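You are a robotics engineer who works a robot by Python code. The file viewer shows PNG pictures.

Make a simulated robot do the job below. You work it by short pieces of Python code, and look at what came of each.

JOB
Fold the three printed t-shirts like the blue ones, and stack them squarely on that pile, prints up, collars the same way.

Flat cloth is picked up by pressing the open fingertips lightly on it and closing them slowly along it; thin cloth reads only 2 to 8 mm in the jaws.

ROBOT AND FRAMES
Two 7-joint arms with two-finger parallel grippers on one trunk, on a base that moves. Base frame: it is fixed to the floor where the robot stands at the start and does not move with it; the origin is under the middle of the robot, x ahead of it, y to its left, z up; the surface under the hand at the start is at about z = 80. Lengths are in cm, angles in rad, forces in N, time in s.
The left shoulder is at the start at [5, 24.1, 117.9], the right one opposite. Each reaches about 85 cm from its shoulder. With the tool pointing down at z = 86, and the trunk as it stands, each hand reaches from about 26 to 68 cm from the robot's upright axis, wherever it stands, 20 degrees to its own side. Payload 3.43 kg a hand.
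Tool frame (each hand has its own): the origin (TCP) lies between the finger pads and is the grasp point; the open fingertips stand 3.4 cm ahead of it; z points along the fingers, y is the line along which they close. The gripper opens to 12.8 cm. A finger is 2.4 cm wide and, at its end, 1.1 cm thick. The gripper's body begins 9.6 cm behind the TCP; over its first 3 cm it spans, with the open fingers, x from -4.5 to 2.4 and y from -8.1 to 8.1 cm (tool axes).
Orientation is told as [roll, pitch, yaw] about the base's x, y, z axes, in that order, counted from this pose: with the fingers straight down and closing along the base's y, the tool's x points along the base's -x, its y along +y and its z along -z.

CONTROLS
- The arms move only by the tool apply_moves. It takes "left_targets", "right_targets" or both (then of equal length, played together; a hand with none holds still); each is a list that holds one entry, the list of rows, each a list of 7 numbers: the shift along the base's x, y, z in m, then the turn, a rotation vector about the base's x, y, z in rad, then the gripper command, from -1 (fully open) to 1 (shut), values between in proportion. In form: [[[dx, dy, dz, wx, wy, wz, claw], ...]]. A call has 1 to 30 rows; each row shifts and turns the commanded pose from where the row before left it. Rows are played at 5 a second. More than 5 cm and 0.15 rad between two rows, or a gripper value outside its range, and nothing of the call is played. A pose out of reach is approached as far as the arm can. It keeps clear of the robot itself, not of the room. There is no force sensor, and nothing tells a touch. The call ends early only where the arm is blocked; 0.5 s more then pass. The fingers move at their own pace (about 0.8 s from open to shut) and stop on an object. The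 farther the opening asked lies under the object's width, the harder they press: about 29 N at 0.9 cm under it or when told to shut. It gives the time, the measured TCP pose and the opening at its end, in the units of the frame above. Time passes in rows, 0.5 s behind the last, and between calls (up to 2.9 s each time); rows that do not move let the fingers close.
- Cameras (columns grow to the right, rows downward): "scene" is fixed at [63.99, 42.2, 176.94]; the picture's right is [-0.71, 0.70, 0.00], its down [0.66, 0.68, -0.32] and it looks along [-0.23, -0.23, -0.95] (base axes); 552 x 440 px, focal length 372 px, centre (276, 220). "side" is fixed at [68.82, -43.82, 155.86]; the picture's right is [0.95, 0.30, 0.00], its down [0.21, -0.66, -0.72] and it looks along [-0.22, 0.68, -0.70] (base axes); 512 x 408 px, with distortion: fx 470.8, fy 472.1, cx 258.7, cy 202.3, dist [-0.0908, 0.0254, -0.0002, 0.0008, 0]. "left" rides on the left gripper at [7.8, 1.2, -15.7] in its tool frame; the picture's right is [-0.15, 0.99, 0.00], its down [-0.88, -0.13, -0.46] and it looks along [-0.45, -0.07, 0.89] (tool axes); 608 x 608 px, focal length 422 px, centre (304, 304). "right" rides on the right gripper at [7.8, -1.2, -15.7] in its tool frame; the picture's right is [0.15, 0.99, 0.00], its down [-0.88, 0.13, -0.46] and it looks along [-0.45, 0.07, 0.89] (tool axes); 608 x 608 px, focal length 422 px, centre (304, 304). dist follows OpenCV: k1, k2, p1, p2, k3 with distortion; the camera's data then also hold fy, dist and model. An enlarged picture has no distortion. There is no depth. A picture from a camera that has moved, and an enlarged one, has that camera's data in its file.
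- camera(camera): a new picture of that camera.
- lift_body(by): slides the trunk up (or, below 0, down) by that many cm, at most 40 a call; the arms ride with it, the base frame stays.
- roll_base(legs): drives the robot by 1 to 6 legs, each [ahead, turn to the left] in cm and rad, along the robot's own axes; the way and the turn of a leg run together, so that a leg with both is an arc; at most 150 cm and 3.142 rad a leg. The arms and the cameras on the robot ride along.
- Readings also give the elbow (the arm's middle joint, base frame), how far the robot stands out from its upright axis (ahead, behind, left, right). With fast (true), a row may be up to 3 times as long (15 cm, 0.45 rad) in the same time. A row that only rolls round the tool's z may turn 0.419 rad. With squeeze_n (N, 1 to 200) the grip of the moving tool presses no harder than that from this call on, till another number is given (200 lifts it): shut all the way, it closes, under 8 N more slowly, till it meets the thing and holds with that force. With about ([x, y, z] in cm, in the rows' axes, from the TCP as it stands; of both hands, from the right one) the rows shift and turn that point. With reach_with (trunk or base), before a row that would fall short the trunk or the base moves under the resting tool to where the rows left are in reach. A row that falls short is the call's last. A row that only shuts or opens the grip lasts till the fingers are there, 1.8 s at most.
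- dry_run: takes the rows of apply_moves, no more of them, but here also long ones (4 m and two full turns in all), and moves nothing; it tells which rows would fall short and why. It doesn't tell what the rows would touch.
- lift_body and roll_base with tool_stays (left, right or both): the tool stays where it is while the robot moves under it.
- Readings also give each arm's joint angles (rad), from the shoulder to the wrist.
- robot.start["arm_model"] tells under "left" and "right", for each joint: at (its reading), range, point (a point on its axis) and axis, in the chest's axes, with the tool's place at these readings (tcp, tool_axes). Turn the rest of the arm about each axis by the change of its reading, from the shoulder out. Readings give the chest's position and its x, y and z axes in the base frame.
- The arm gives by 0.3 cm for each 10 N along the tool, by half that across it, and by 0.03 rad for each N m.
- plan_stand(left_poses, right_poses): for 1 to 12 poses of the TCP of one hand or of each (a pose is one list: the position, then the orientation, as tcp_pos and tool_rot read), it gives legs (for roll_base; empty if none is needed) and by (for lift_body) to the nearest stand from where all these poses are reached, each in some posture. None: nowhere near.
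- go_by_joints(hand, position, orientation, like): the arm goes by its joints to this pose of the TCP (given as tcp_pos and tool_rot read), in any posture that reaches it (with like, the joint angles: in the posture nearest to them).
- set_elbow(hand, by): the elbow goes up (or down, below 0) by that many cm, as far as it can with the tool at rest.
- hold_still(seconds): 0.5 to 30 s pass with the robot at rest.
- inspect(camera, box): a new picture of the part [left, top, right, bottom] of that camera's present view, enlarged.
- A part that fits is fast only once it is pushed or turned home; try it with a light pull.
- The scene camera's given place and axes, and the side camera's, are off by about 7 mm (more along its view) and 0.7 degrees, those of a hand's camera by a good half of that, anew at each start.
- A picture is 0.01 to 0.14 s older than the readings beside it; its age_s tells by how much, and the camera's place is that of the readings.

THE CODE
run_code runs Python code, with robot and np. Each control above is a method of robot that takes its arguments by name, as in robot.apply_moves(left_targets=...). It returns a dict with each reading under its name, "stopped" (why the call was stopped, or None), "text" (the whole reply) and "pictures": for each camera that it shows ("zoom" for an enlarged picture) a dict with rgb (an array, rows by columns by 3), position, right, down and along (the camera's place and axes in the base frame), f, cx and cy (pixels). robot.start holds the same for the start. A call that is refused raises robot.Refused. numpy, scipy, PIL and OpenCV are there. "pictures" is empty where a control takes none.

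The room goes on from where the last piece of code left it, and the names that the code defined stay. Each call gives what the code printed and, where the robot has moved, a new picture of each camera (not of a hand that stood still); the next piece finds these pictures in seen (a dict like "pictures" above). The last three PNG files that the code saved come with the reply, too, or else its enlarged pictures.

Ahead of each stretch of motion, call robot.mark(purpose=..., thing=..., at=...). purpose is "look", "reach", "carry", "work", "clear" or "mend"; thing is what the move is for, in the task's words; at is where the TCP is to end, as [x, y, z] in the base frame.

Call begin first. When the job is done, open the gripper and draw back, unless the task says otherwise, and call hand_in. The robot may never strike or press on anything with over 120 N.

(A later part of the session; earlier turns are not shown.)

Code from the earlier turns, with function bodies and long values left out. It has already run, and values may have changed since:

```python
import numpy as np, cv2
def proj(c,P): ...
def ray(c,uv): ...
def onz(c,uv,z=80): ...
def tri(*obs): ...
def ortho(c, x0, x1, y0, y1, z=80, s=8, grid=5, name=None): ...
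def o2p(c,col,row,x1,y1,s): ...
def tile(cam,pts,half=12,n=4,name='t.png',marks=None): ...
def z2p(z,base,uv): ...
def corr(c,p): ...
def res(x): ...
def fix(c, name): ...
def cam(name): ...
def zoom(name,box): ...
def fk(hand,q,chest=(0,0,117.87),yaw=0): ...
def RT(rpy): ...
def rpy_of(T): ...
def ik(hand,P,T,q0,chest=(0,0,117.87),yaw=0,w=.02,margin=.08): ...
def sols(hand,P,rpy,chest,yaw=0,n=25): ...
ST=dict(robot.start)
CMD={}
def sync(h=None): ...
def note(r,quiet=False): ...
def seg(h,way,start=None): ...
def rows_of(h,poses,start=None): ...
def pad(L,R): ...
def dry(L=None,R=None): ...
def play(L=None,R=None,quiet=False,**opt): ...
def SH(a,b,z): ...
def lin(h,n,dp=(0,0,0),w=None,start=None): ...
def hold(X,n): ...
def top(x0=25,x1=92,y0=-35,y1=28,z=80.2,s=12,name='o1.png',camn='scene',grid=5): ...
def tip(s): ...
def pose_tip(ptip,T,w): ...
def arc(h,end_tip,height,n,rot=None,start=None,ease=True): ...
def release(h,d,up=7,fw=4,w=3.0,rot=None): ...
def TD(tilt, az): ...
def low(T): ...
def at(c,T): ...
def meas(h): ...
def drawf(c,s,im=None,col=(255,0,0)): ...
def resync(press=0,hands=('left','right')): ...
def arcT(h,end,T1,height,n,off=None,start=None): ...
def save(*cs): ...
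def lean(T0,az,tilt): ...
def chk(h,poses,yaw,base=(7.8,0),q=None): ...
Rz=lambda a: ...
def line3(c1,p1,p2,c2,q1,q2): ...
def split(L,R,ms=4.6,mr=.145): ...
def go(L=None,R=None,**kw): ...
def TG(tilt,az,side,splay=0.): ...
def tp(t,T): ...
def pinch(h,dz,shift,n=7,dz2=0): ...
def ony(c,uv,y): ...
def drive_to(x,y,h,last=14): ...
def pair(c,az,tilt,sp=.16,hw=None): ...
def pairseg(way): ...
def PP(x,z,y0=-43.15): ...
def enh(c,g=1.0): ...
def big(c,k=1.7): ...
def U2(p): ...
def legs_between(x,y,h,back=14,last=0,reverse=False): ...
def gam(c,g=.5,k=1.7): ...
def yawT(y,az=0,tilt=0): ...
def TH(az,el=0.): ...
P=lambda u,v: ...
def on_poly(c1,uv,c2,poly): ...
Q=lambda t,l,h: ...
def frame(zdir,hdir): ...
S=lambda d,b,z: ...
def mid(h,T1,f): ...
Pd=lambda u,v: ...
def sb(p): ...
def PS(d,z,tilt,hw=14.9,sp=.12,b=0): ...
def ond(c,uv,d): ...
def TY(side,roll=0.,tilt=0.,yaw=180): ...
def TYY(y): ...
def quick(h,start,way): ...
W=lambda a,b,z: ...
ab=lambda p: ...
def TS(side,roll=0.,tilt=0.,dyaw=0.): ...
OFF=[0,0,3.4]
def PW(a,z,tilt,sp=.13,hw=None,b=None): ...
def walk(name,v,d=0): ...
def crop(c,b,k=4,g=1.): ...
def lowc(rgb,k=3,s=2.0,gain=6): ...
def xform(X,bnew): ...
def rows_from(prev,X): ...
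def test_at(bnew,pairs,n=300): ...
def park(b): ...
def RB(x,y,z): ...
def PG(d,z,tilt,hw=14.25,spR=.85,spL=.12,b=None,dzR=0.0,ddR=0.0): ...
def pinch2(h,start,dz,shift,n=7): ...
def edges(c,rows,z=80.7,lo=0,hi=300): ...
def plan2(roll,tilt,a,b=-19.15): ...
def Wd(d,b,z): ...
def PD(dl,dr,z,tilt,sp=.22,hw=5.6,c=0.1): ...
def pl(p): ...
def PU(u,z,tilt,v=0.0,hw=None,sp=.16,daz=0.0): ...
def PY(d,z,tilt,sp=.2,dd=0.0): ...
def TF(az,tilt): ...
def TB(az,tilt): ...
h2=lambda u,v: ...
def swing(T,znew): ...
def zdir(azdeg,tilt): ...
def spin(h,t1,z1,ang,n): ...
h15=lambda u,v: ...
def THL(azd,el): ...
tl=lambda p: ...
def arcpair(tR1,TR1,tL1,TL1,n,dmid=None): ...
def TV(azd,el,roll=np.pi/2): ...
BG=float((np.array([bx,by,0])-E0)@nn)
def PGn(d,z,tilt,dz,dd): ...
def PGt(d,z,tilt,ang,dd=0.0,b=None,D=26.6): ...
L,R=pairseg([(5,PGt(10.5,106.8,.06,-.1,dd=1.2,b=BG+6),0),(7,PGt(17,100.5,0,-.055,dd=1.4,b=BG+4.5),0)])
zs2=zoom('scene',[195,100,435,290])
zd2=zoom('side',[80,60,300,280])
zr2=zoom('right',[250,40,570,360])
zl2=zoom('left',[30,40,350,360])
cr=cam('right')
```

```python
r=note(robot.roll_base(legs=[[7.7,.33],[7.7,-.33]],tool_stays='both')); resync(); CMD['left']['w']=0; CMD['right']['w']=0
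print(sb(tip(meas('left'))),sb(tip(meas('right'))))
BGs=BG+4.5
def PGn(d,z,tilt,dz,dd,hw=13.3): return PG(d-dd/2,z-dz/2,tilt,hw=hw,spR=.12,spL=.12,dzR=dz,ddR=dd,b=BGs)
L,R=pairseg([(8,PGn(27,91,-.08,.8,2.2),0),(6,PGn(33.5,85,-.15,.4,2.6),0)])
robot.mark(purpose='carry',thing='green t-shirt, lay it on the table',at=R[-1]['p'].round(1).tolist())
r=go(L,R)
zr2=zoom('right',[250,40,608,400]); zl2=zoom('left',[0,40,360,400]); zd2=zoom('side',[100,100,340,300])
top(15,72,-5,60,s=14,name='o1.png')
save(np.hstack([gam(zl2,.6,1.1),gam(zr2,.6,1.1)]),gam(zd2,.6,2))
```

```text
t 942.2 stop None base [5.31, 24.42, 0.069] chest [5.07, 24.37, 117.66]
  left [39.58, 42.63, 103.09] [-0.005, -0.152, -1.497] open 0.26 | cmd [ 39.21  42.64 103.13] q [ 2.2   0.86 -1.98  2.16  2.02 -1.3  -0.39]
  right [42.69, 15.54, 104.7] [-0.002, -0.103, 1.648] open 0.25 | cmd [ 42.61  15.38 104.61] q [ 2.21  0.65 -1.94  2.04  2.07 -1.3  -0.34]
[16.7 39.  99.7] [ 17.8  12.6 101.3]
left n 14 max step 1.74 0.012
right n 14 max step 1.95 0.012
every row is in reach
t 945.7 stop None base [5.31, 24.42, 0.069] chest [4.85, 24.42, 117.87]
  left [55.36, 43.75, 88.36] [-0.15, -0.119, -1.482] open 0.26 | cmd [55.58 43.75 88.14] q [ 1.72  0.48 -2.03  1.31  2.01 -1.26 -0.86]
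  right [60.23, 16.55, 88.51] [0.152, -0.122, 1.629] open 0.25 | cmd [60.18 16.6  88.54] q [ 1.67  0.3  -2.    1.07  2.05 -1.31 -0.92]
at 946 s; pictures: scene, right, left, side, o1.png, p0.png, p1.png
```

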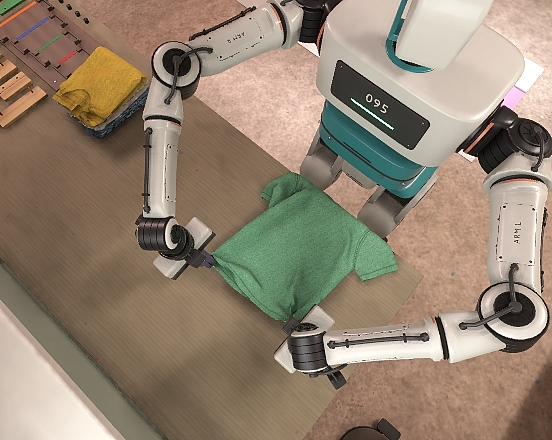

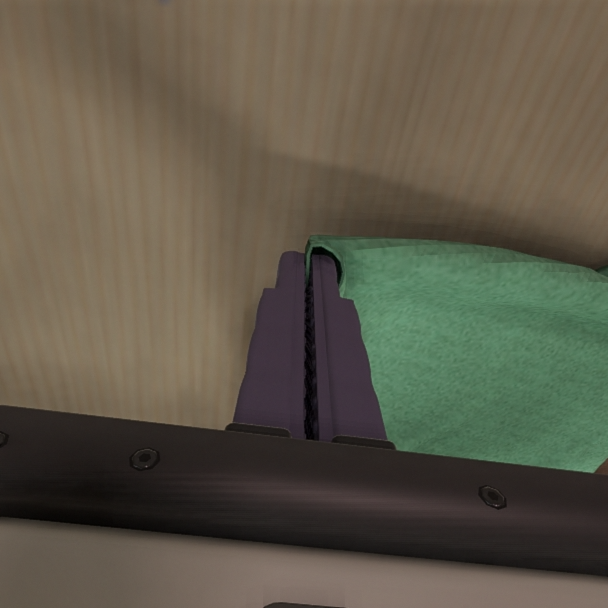

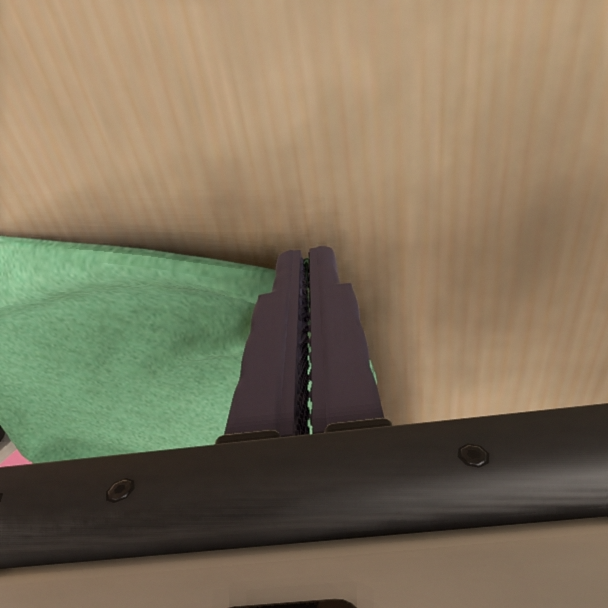

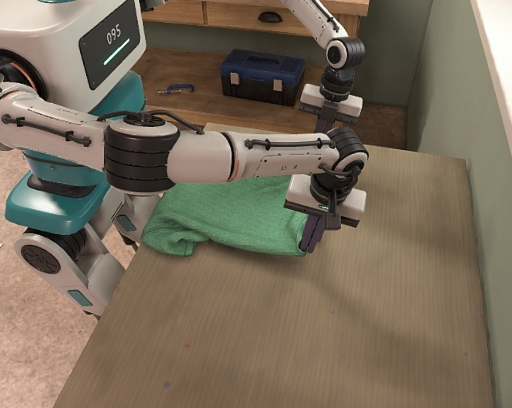

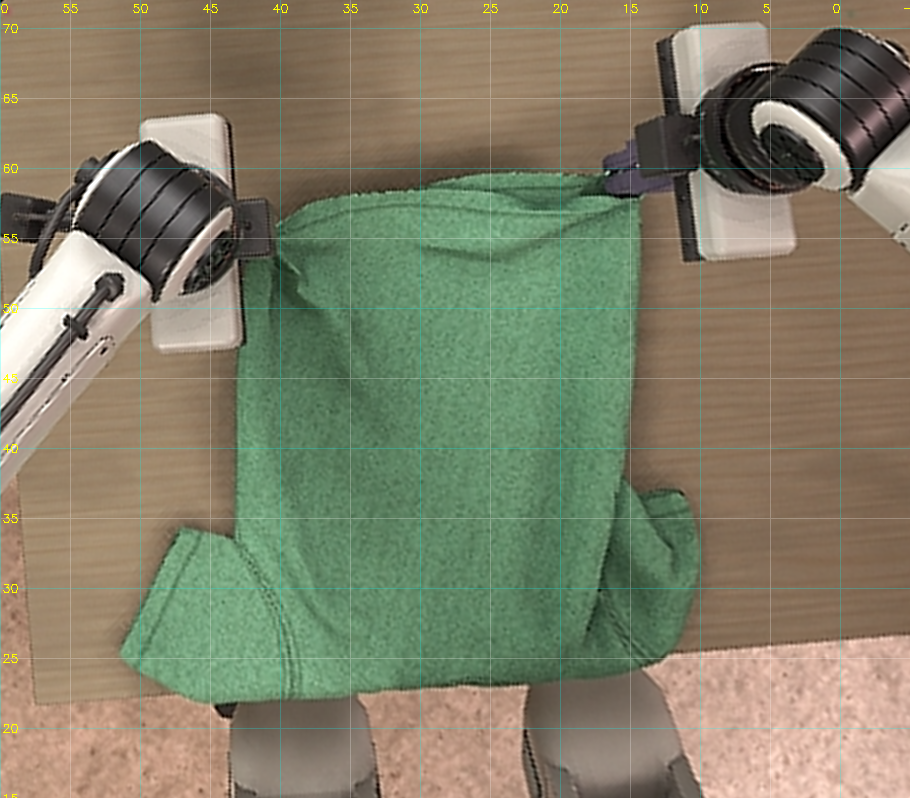

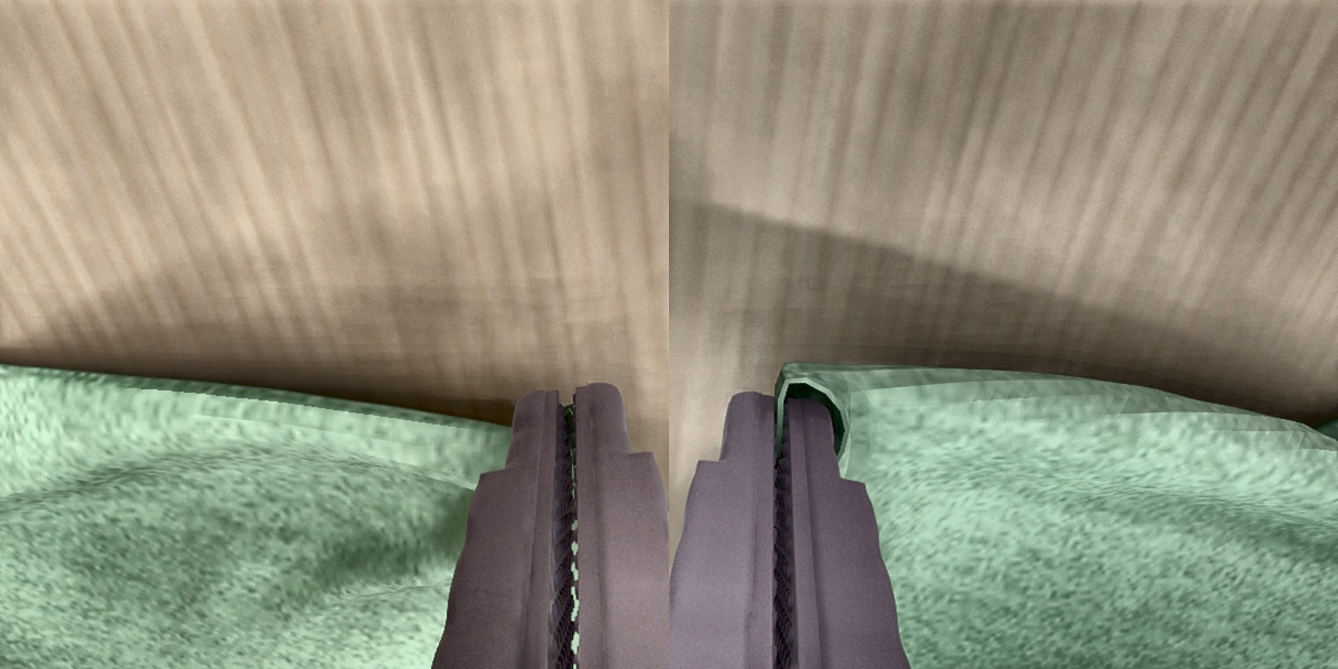

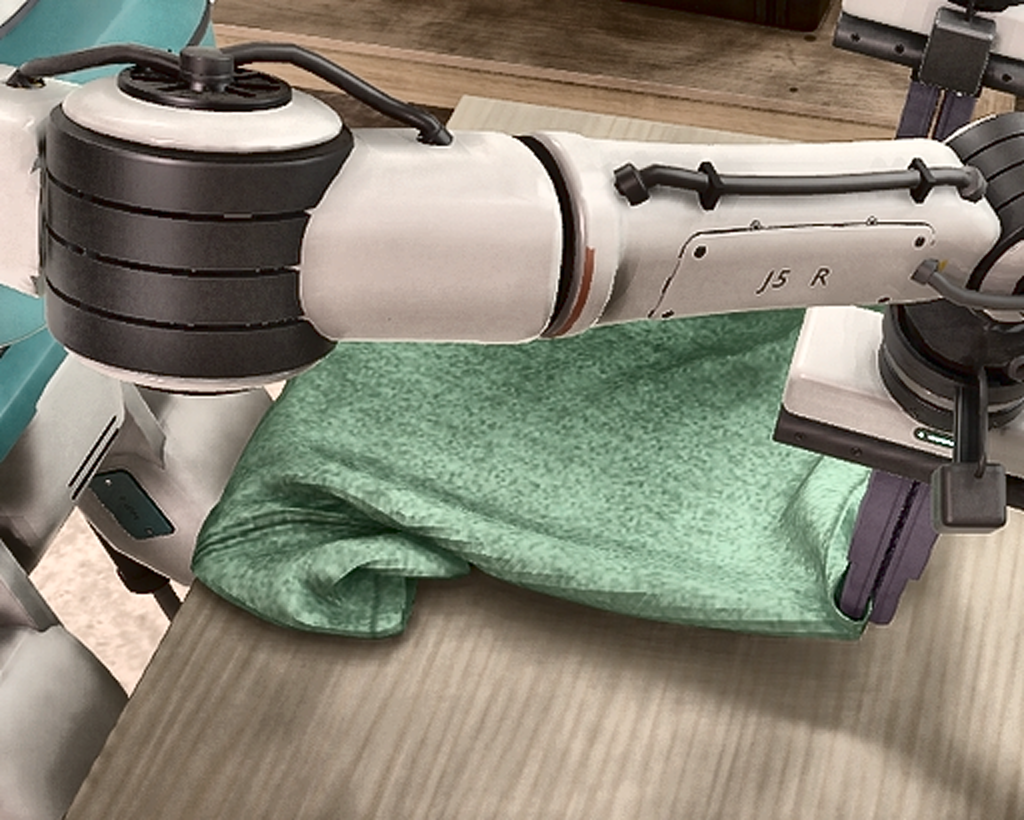

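```python
L,R=pairseg([(5,PGn(36.4,81.0,-.2,0,3.0),0)])
r=go(L,R)
robot.mark(purpose='clear',thing='green t-shirt hem',at=S(42,BGs,92).round(1).tolist())
L,R=pairseg([(3,PGn(36.5,80.9,-.2,0,3.0),2.4),(5,PGn(41,80.95,-.18,0,1.5,hw=14.3),2.6),(5,PGn(42,90,-.1,0,0,hw=16),3.0)])
r=go(L,R)
zr2=zoom('right',[250,100,608,460]); zl2=zoom('left',[0,100,360,460])
top(15,72,-5,60,s=14,name='o1.png')
save(np.hstack([gam(zl2,.6,1.1),gam(zr2,.6,1.1)]))
```

```text
left n 5 max step 0.96 0.01
right n 5 max step 1.07 0.01
every row is in reach
t 947.4 stop None base [5.31, 24.42, 0.069] chest [4.85, 24.42, 117.88]
  left [58.19, 43.83, 84.39] [-0.202, -0.117, -1.476] open 0.26 | cmd [58.44 43.96 84.31] q [ 1.58  0.36 -2.    1.01  2.04 -1.32 -1.01]
  right [63.35, 16.78, 84.33] [0.199, -0.12, 1.621] open 0.25 | cmd [63.43 16.84 84.31] q [ 1.51  0.12 -1.97  0.63  2.07 -1.41 -1.13]
left n 13 max step 2.71 0.016
right n 13 max step 2.72 0.016
right hand would fall short: row 6, 7 (row 6: the arm is stretched; short by 0.3 cm and 0.0 rad; another posture of the arm reaches the last pose; with reach_with the robot looks for a place from which the rows are in reach)
Traceback (most recent call last):
  File "code332", line 5, in <module>
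    r=go(L,R)
  File "code71", line 20, in go
    if not dry(L,R): raise RuntimeError('dry run failed')
                     ^^^^^^^^^^^^^^^^^^^^^^^^^^^^^^^^^^^^
RuntimeError: dry run failed
at 948 s; pictures: scene, right, left, side
```

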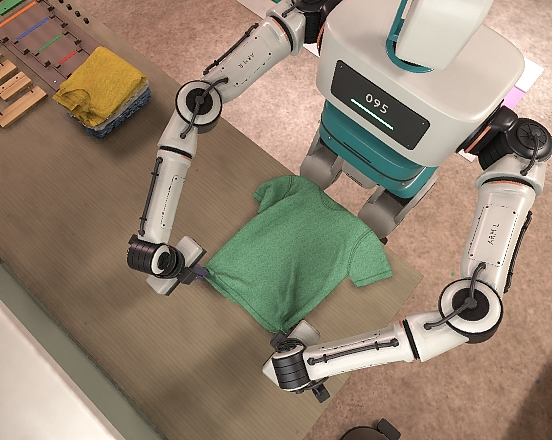

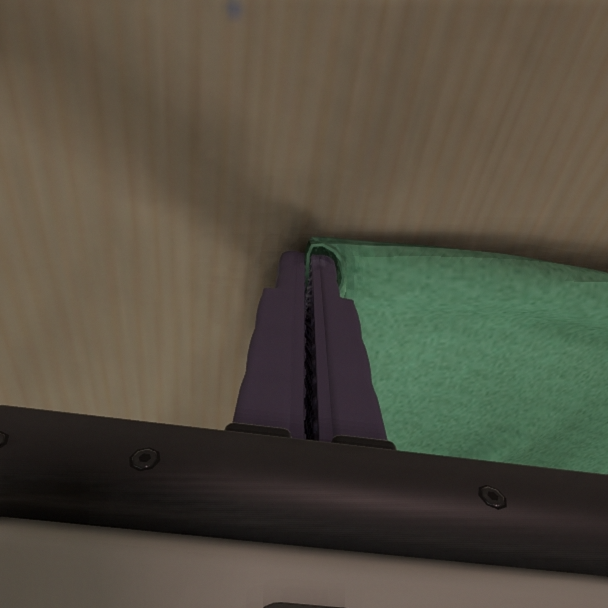

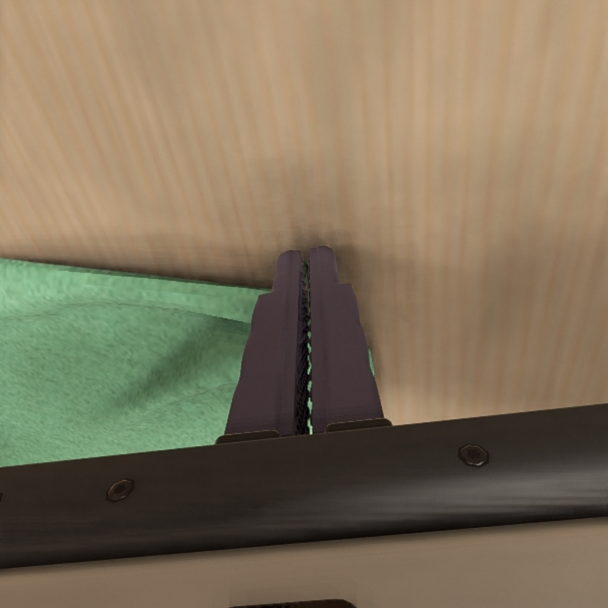

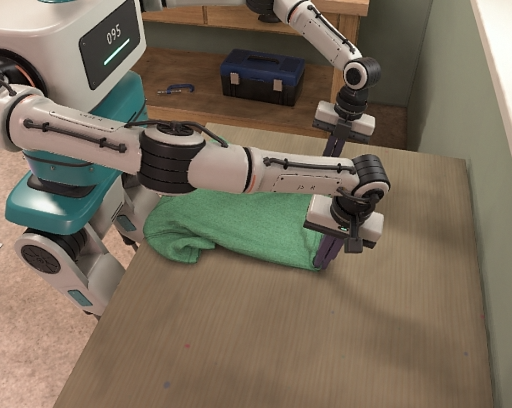

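```python
top(15,72,-5,60,s=14,name='o1.png')
L,R=pairseg([(3,PGn(36.5,80.9,-.18,0,3.0),2.4),(5,PGn(40.8,80.95,-.03,0,1.5,hw=14.3),2.6),(5,PGn(41,90,0,0,0,hw=16),3.0)])
print(dry(*split(L,R)))
```

```text
left n 13 max step 2.69 0.03
right n 13 max step 2.71 0.03
every row is in reach
True
at 948 s; pictures: scene, side, o1.png
```

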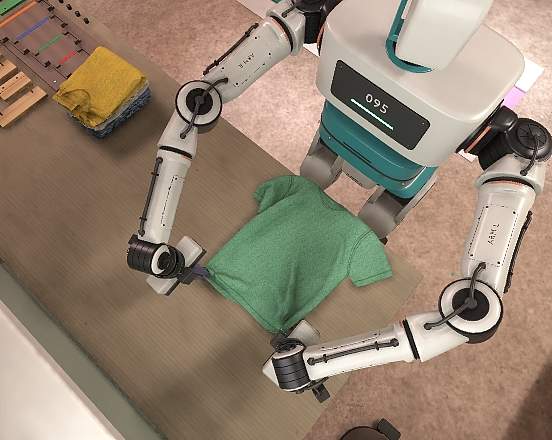

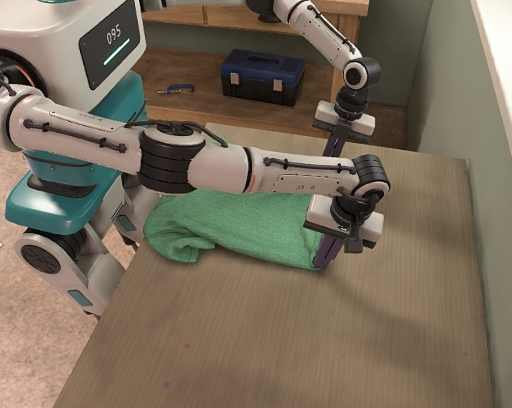

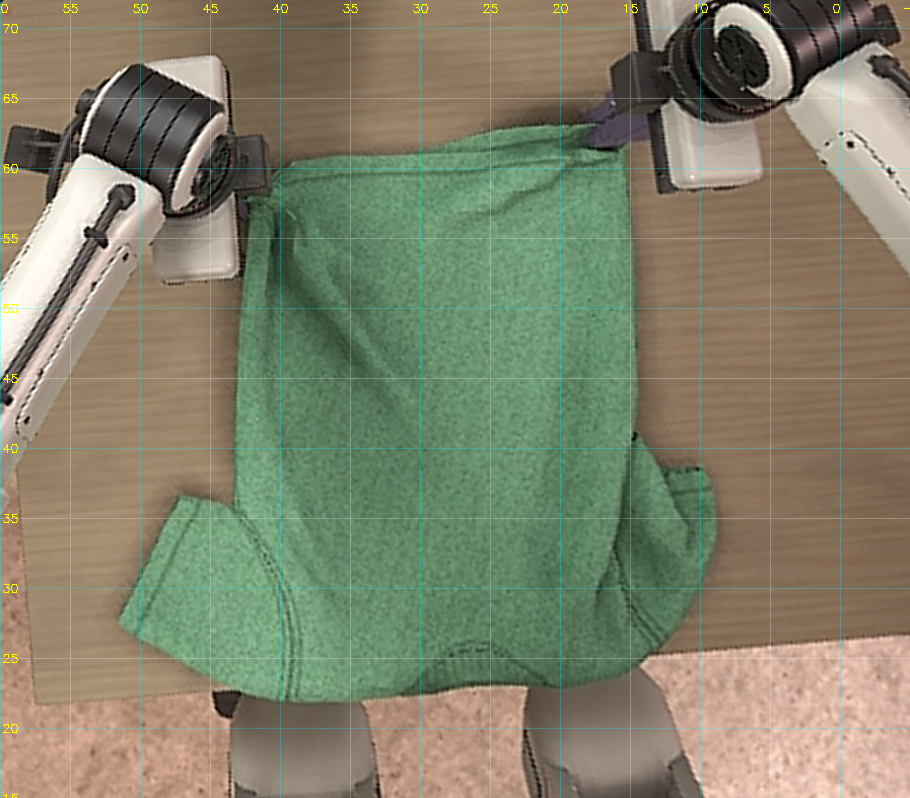

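```python
r=go(L,R)
zr2=zoom('right',[250,100,608,460]); zl2=zoom('left',[0,100,360,460])
top(15,72,-5,60,s=14,name='o1.png')
save(np.hstack([gam(zl2,.6,1.1),gam(zr2,.6,1.1)]))
```

```text
left n 13 max step 2.69 0.03
right n 13 max step 2.71 0.03
every row is in reach
t 951.4 stop None base [5.31, 24.42, 0.069] chest [4.97, 24.37, 117.56]
  left [63.46, 46.93, 93.39] [-0.003, -0.116, -1.498] open 2.96 | cmd [63.65 47.05 93.38] q [ 1.76  0.42 -1.99  1.04  2.   -1.31 -1.04]
  right [66.11, 14.4, 93.33] [-0.001, -0.119, 1.646] open 2.99 | cmd [66.06 14.32 93.38] q [ 1.75  0.3  -2.    0.97  2.03 -1.3  -1.01]
at 951 s; pictures: scene, right, left, side, o1.png, p0.png
```

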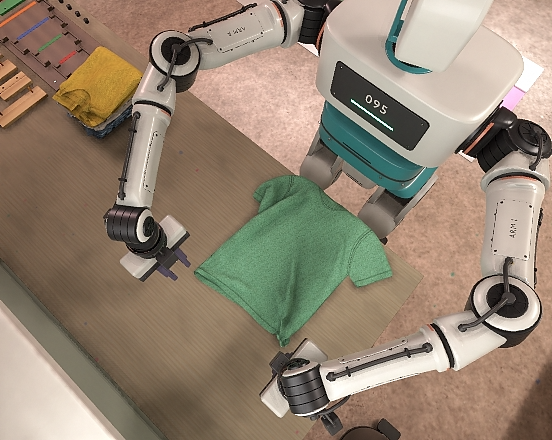

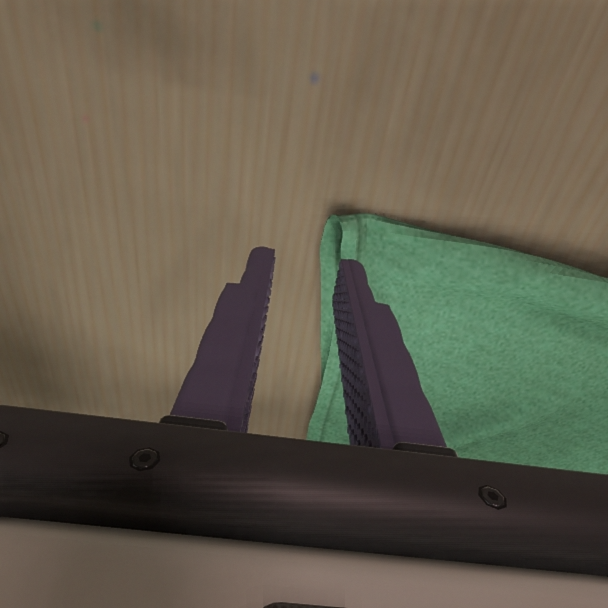

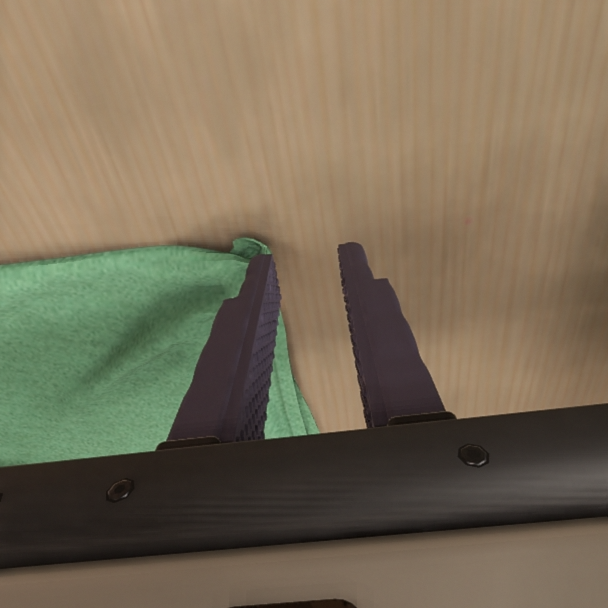

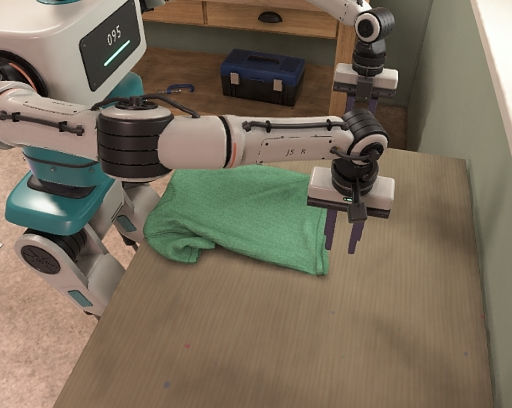

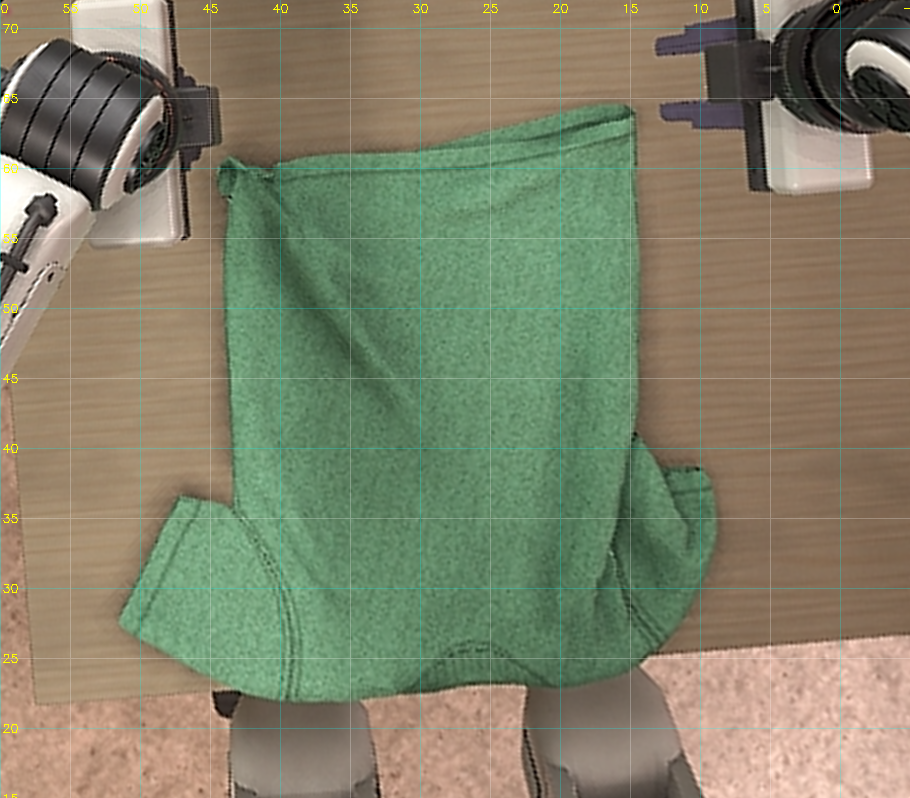

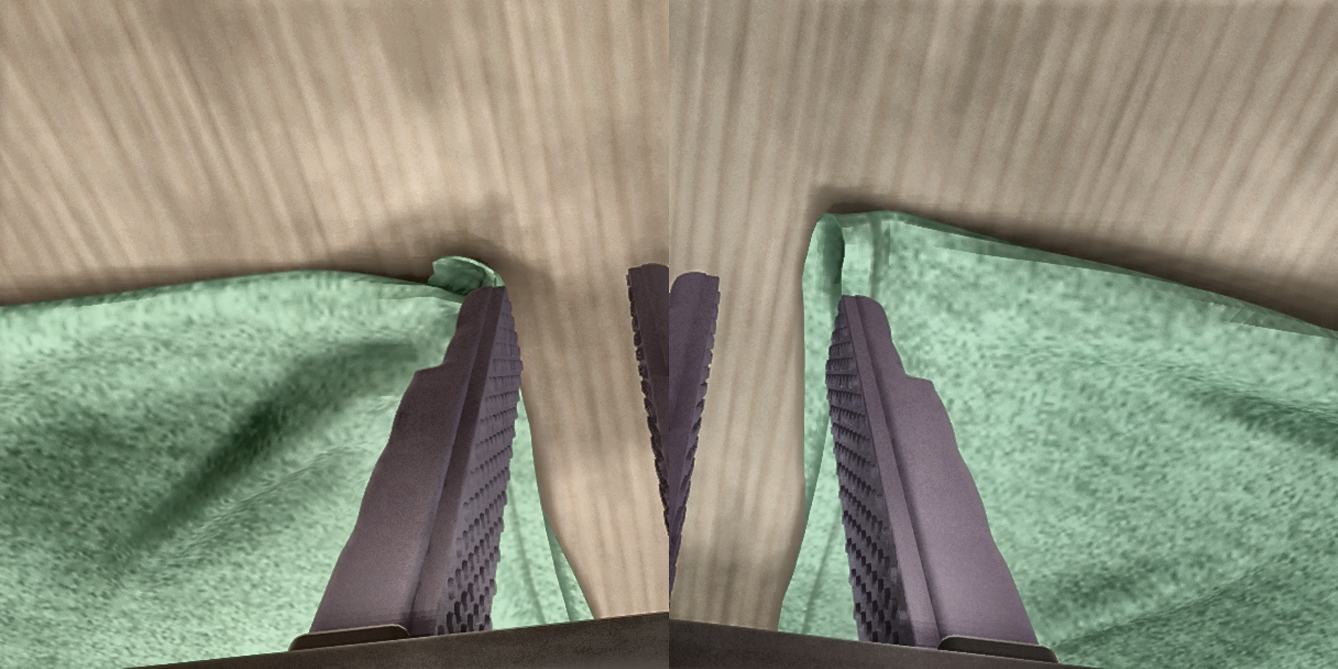

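```python
z1=zoom('scene',[255,305,320,357]); z2=zoom('scene',[240,160,320,225]); z3=zoom('side',[135,195,245,280]); z4=zoom('left',[190,200,330,340])
save(np.hstack([gam(z1,.6,1.5),gam(z4,.6,660/608)[:660]]),gam(z2,.6,2),gam(z3,.6,2))
```

```text
at 951 s; pictures: p0.png, p1.png, p2.png
```

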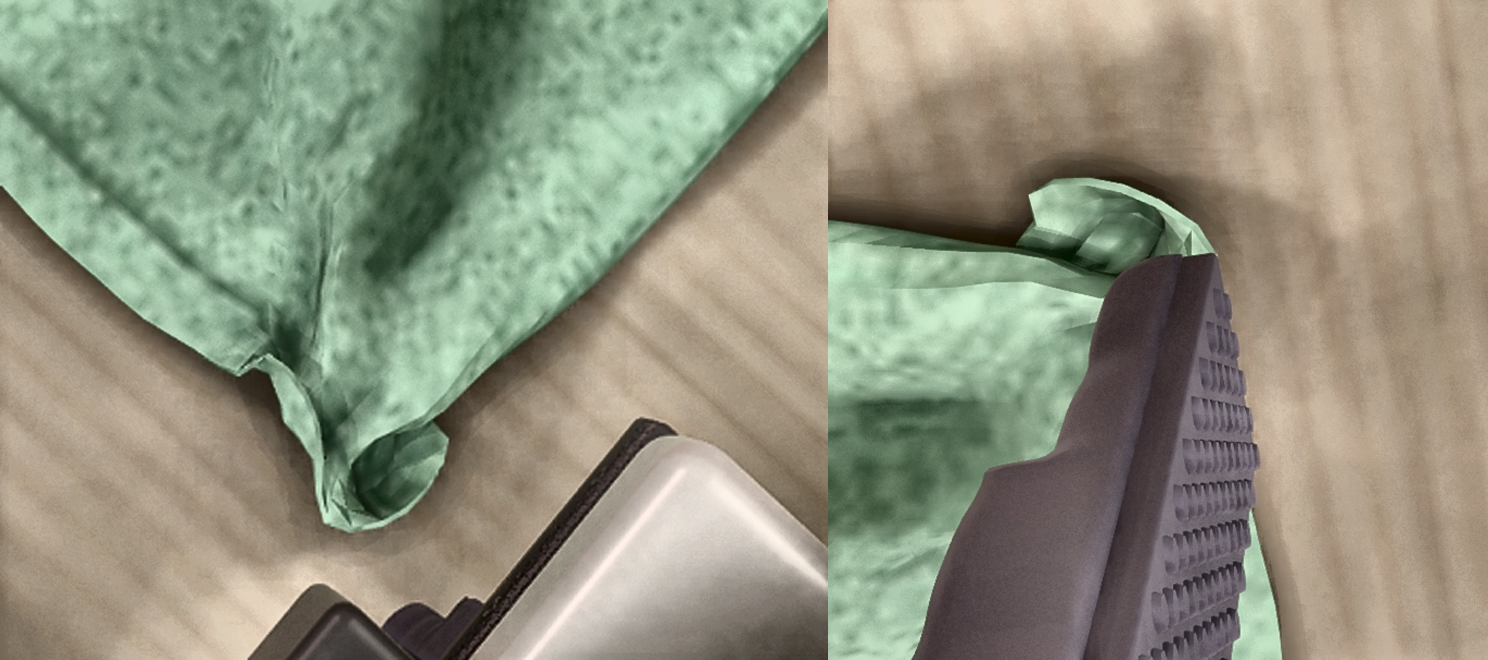

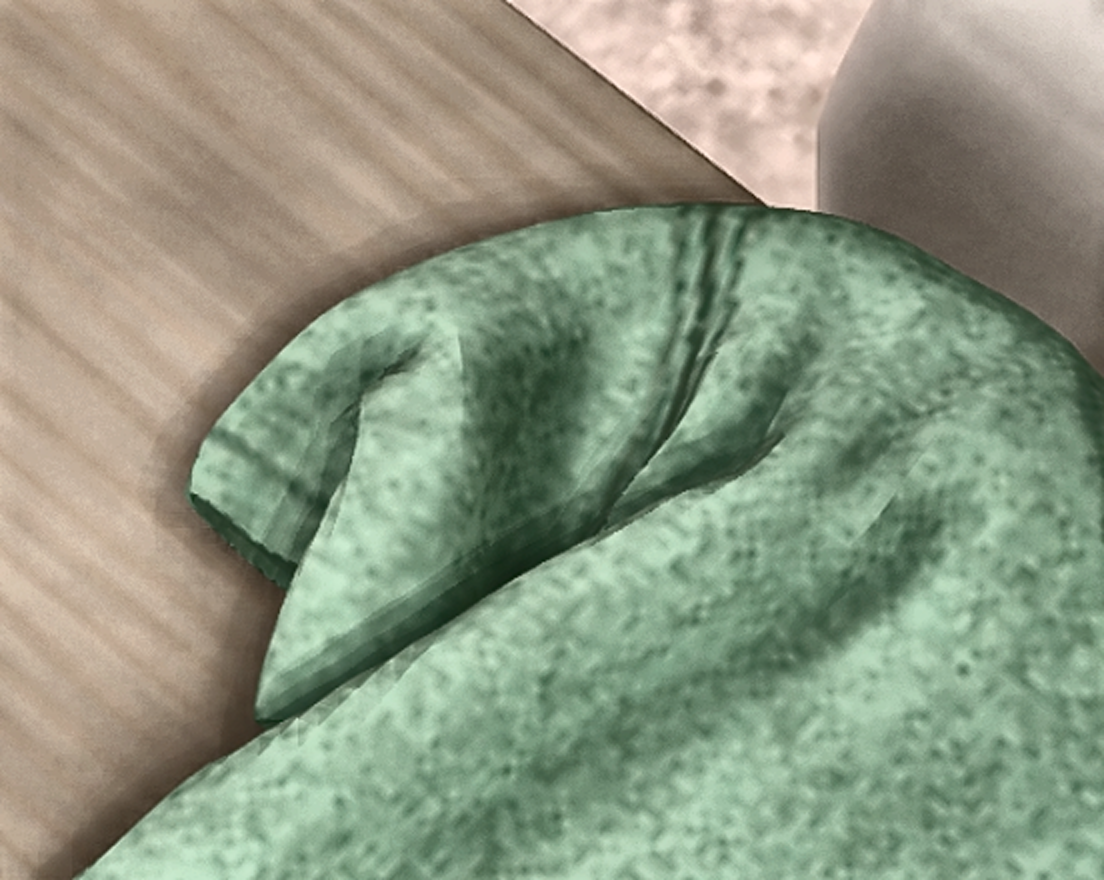

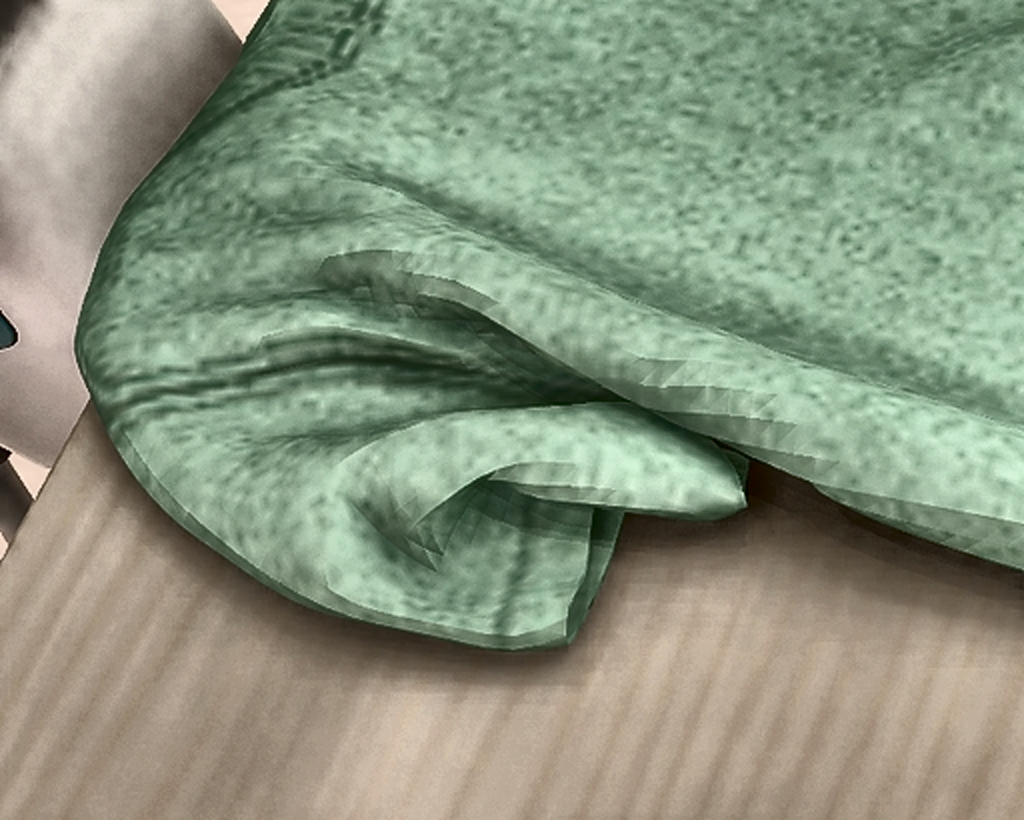

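```python
resync()
AS=np.radians(5.6); sx=np.array([np.cos(AS),np.sin(AS),0]); sn=np.array([-np.sin(AS),np.cos(AS),0]); H0=np.array([61.6,29.6,0])
cs=cam('scene'); zs=zoom('scene',[240,160,320,225]); zd=zoom('side',[135,195,245,280])
for nm,a,b in [('cuff top corner',(190,490),(570,640)),('tip',(260,720),(745,503)),('cuff under fold',(290,585),(620,515)),('dimple',(420,350),(435,565))]:
    p,e=tri((zs,h2(*a)),(zd,h2(*b))); print(nm,p.round(1),ab(p),e)
print([ab(onz(zs,h2(*uv),80.5)) for uv in [(200,440),(260,375),(340,300),(450,245),(600,210)]])
print('left edge',[ab([x,y,80]) for x,y in [(60.5,43.5),(55,43.9),(45,43.6),(36,43.3),(36.5,47.3),(27.8,51.5),(22.3,39.3)]])
print('right edge',[ab([x,y,80]) for x,y in [(64.3,14.8),(55,14.4),(45,14.3),(41,14.7),(25.5,13)]], ab([25.7,26,80]))
```

```text
cuff top corner [38.6  9.9 80.5] [ 24.8 -17.3  80.5] [0.11, 0.11]
tip [41.  14.6 80.7] [ 22.  -12.9  80.7] [0.0, 0.0]
cuff under fold [38.6 13.1 81.1] [ 24.5 -14.2  81.1] [0.01, 0.01]
dimple [33.9 11.1 80.4] [ 29.4 -15.7  80.4] [1.0, 1.0]
[array([ 25.9, -17.9,  80.5]), array([ 27.8, -17.9,  80.5]), array([ 30.2, -17.8,  80.5]), array([ 32.7, -16.9,  80.5]), array([ 35.4, -15. ,  80.5])]
left edge [array([-0.3, 13.9, 80. ]), array([ 5.2, 14.9, 80. ]), array([15.2, 15.6, 80. ]), array([24.1, 16.1, 80. ]), array([23.3, 20.1, 80. ]), array([31.5, 25.1, 80. ]), array([38.2, 13.5, 80. ])]
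right edge [array([ -1.2, -15. ,  80. ]), array([  8.1, -14.5,  80. ]), array([ 18. , -13.6,  80. ]), array([ 22. , -12.8,  80. ]), array([ 37.5, -13. ,  80. ])] [36.1 -0.1 80. ]
at 951 s; pictures: 1421_zoom.png, 1422_zoom.png
```

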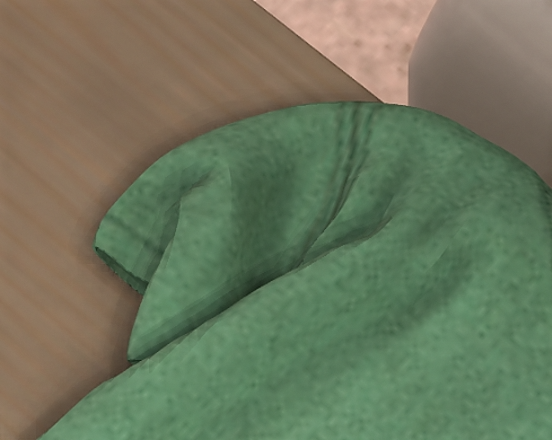

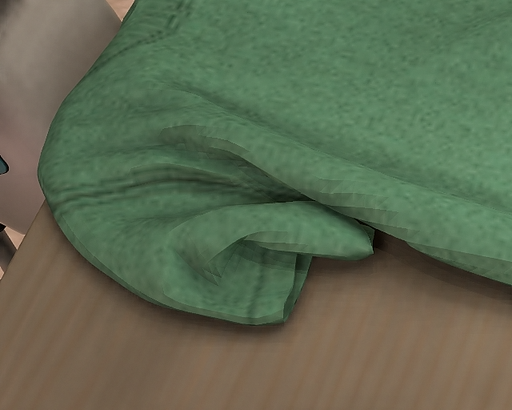

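```python
TR=TS(-1,0); TL=TS(1,0)
gR=W(26.7,-17.2,80.35); gL=W(5.2,14.0,80.4)
robot.mark(purpose='reach',thing='green t-shirt, right sleeve',at=[float(v) for v in tp(gR,TR)])
R=seg('right',[(12,tp(gR+[0,0,4.5],TR),TR,2.9),(2,tp(gR+[0,0,3],TR),TR,2.9)])
L=seg('left',[(14,tp(gL+[0,0,5],TL),TL,3.0)])
r=go(L,R)
zr=zoom('right',[180,130,440,390]); zl=zoom('left',[180,130,440,390])
save(drawf(zr,dict(p=tp(gR,TR),T=TR,w=2.9)),drawf(zl,dict(p=tp(gL,TL),T=TL,w=3.0)))
```

```text
left n 14 max step 0.74 0.111
right n 14 max step 4.46 0.133
every row is in reach
t 955.1 stop None base [5.31, 24.42, 0.069] chest [4.87, 24.33, 117.44]
  left [55.13, 43.03, 88.83] [0.0, -0.005, -3.044] open 2.96 | cmd [55.06 43.03 88.8 ] q [ 1.75  0.49 -2.    1.5   1.76 -1.24 -2.17]
  right [36.62, 9.58, 86.67] [0.002, -0.004, -3.047] open 2.99 | cmd [36.71  9.88 86.75] q [ 1.89  0.72 -2.2   2.33  1.46 -1.11 -1.61]
at 955 s; pictures: scene, right, left, side, p0.png, p1.png
```

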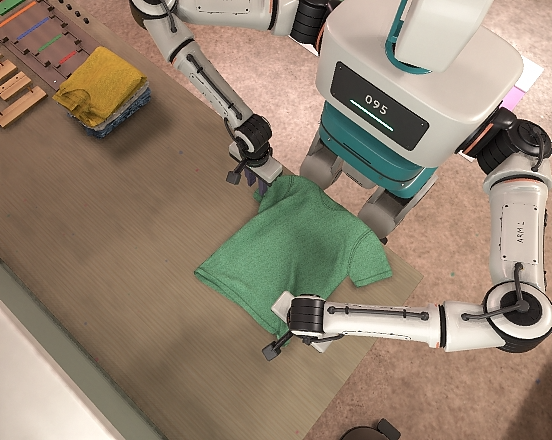

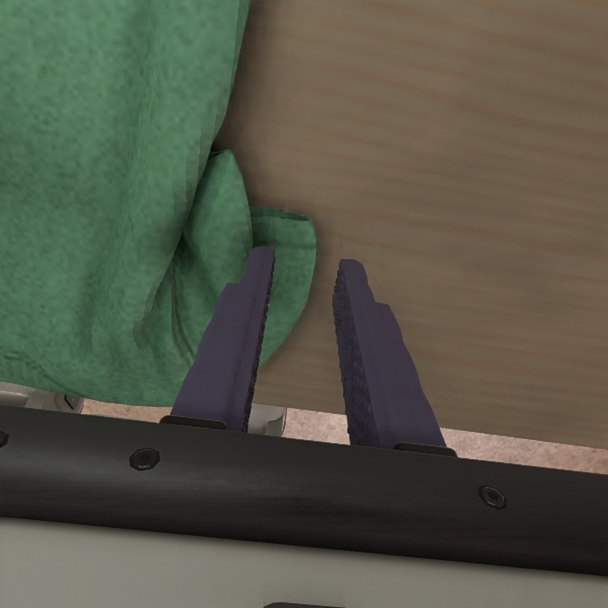

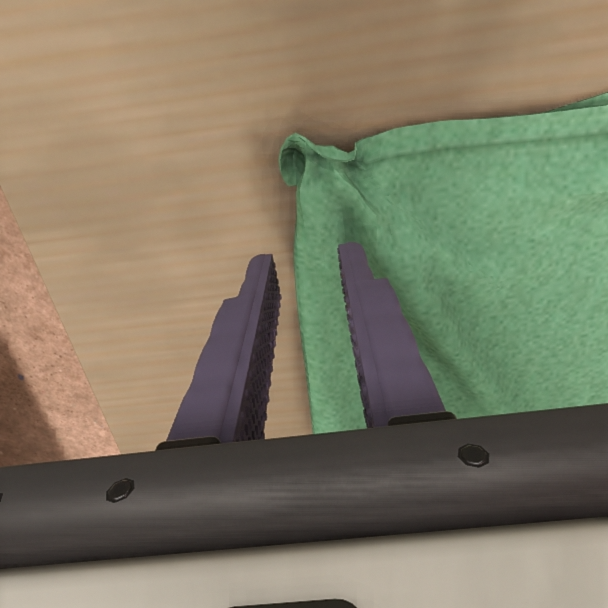

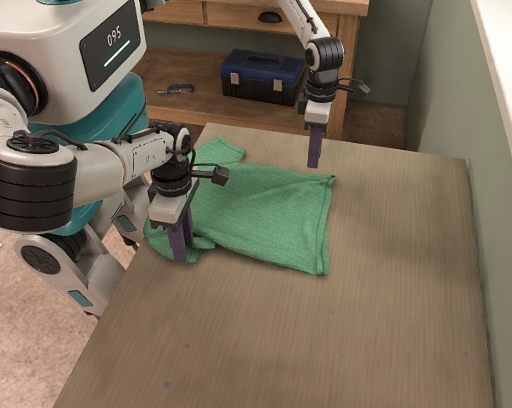

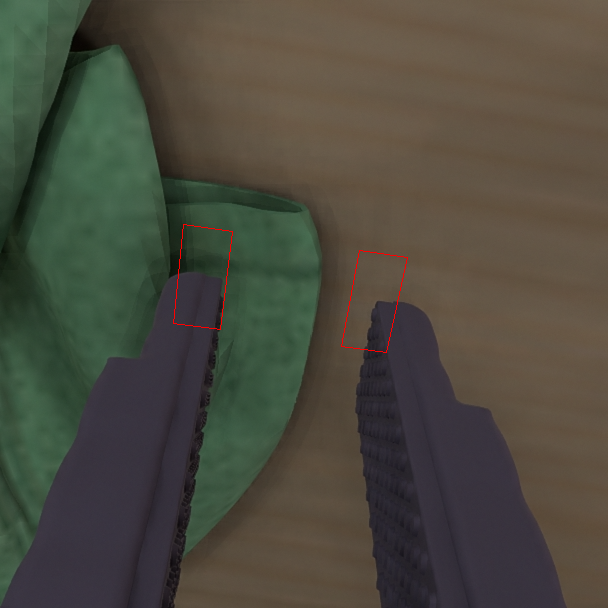

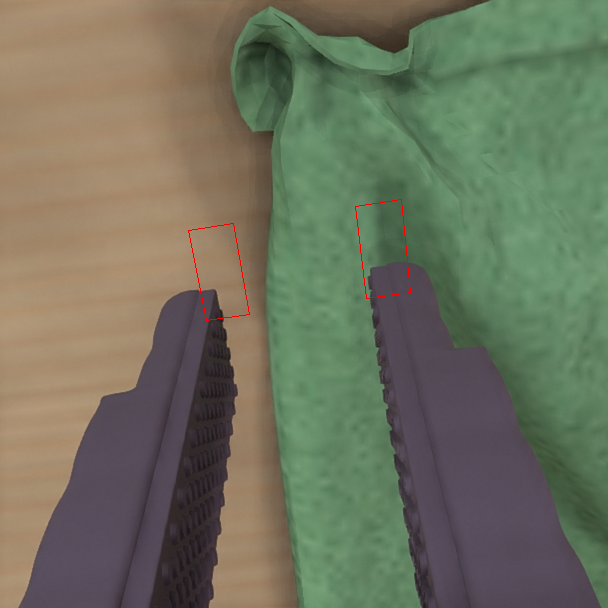

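```python
gR=W(26.7,-17.05,80.35)
R=seg('right',[(4,tp(gR,TR),TR,2.9)]); R+=pinch2('right',R[-1],-.25,1.2*sn)
r=go(None,R)
print(ab(tip(meas('right'))),ST['right_opening'])
if ST['right_opening']>0.15:
    resync(hands=('right',)); CMD['right']['w']=0
    Te=TS(-1,0,0,-.55)
    robot.mark(purpose='work',thing='green t-shirt, pull the right sleeve flat',at=[float(v) for v in tp(W(30.2,-21.8,81),Te)])
    R=arcT('right',W(30.2,-21.8,81.2),Te,2.0,9,OFF)
    r=go(None,R)
    top(15,72,-5,60,s=14,name='o1.png')
```

```text
right n 24 max step 1.21 0.0
every row is in reach
t 960.0 stop None base [5.31, 24.42, 0.069] chest [4.9, 24.26, 117.41]
  left [55.13, 43.04, 88.85] [0.0, -0.005, -3.042] open 2.96 | cmd [55.06 43.03 88.8 ] q [ 1.75  0.49 -2.    1.5   1.76 -1.25 -2.17]
  right [36.49, 11.07, 83.71] [-0.002, -0.002, -3.048] open 0.31 | cmd [36.57 11.22 83.5 ] q [ 1.76  0.67 -2.17  2.29  1.35 -1.11 -1.55]
[ 26.8 -16.   80.3] 0.31
right n 9 max step 1.03 0.061
every row is in reach
t 962.2 stop None base [5.31, 24.42, 0.069] chest [4.89, 24.3, 117.43]
  left [55.14, 43.03, 88.84] [0.0, -0.005, -3.044] open 2.96 | cmd [55.06 43.03 88.8 ] q [ 1.75  0.5  -2.    1.5   1.76 -1.25 -2.17]
  right [33.72, 4.92, 84.52] [0.001, -0.001, 2.687] open 0.31 | cmd [33.67  4.96 84.6 ] q [ 1.73  0.98 -2.17  2.45  1.26 -1.21 -1.12]
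at 962 s; pictures: scene, right, side, o1.png
```

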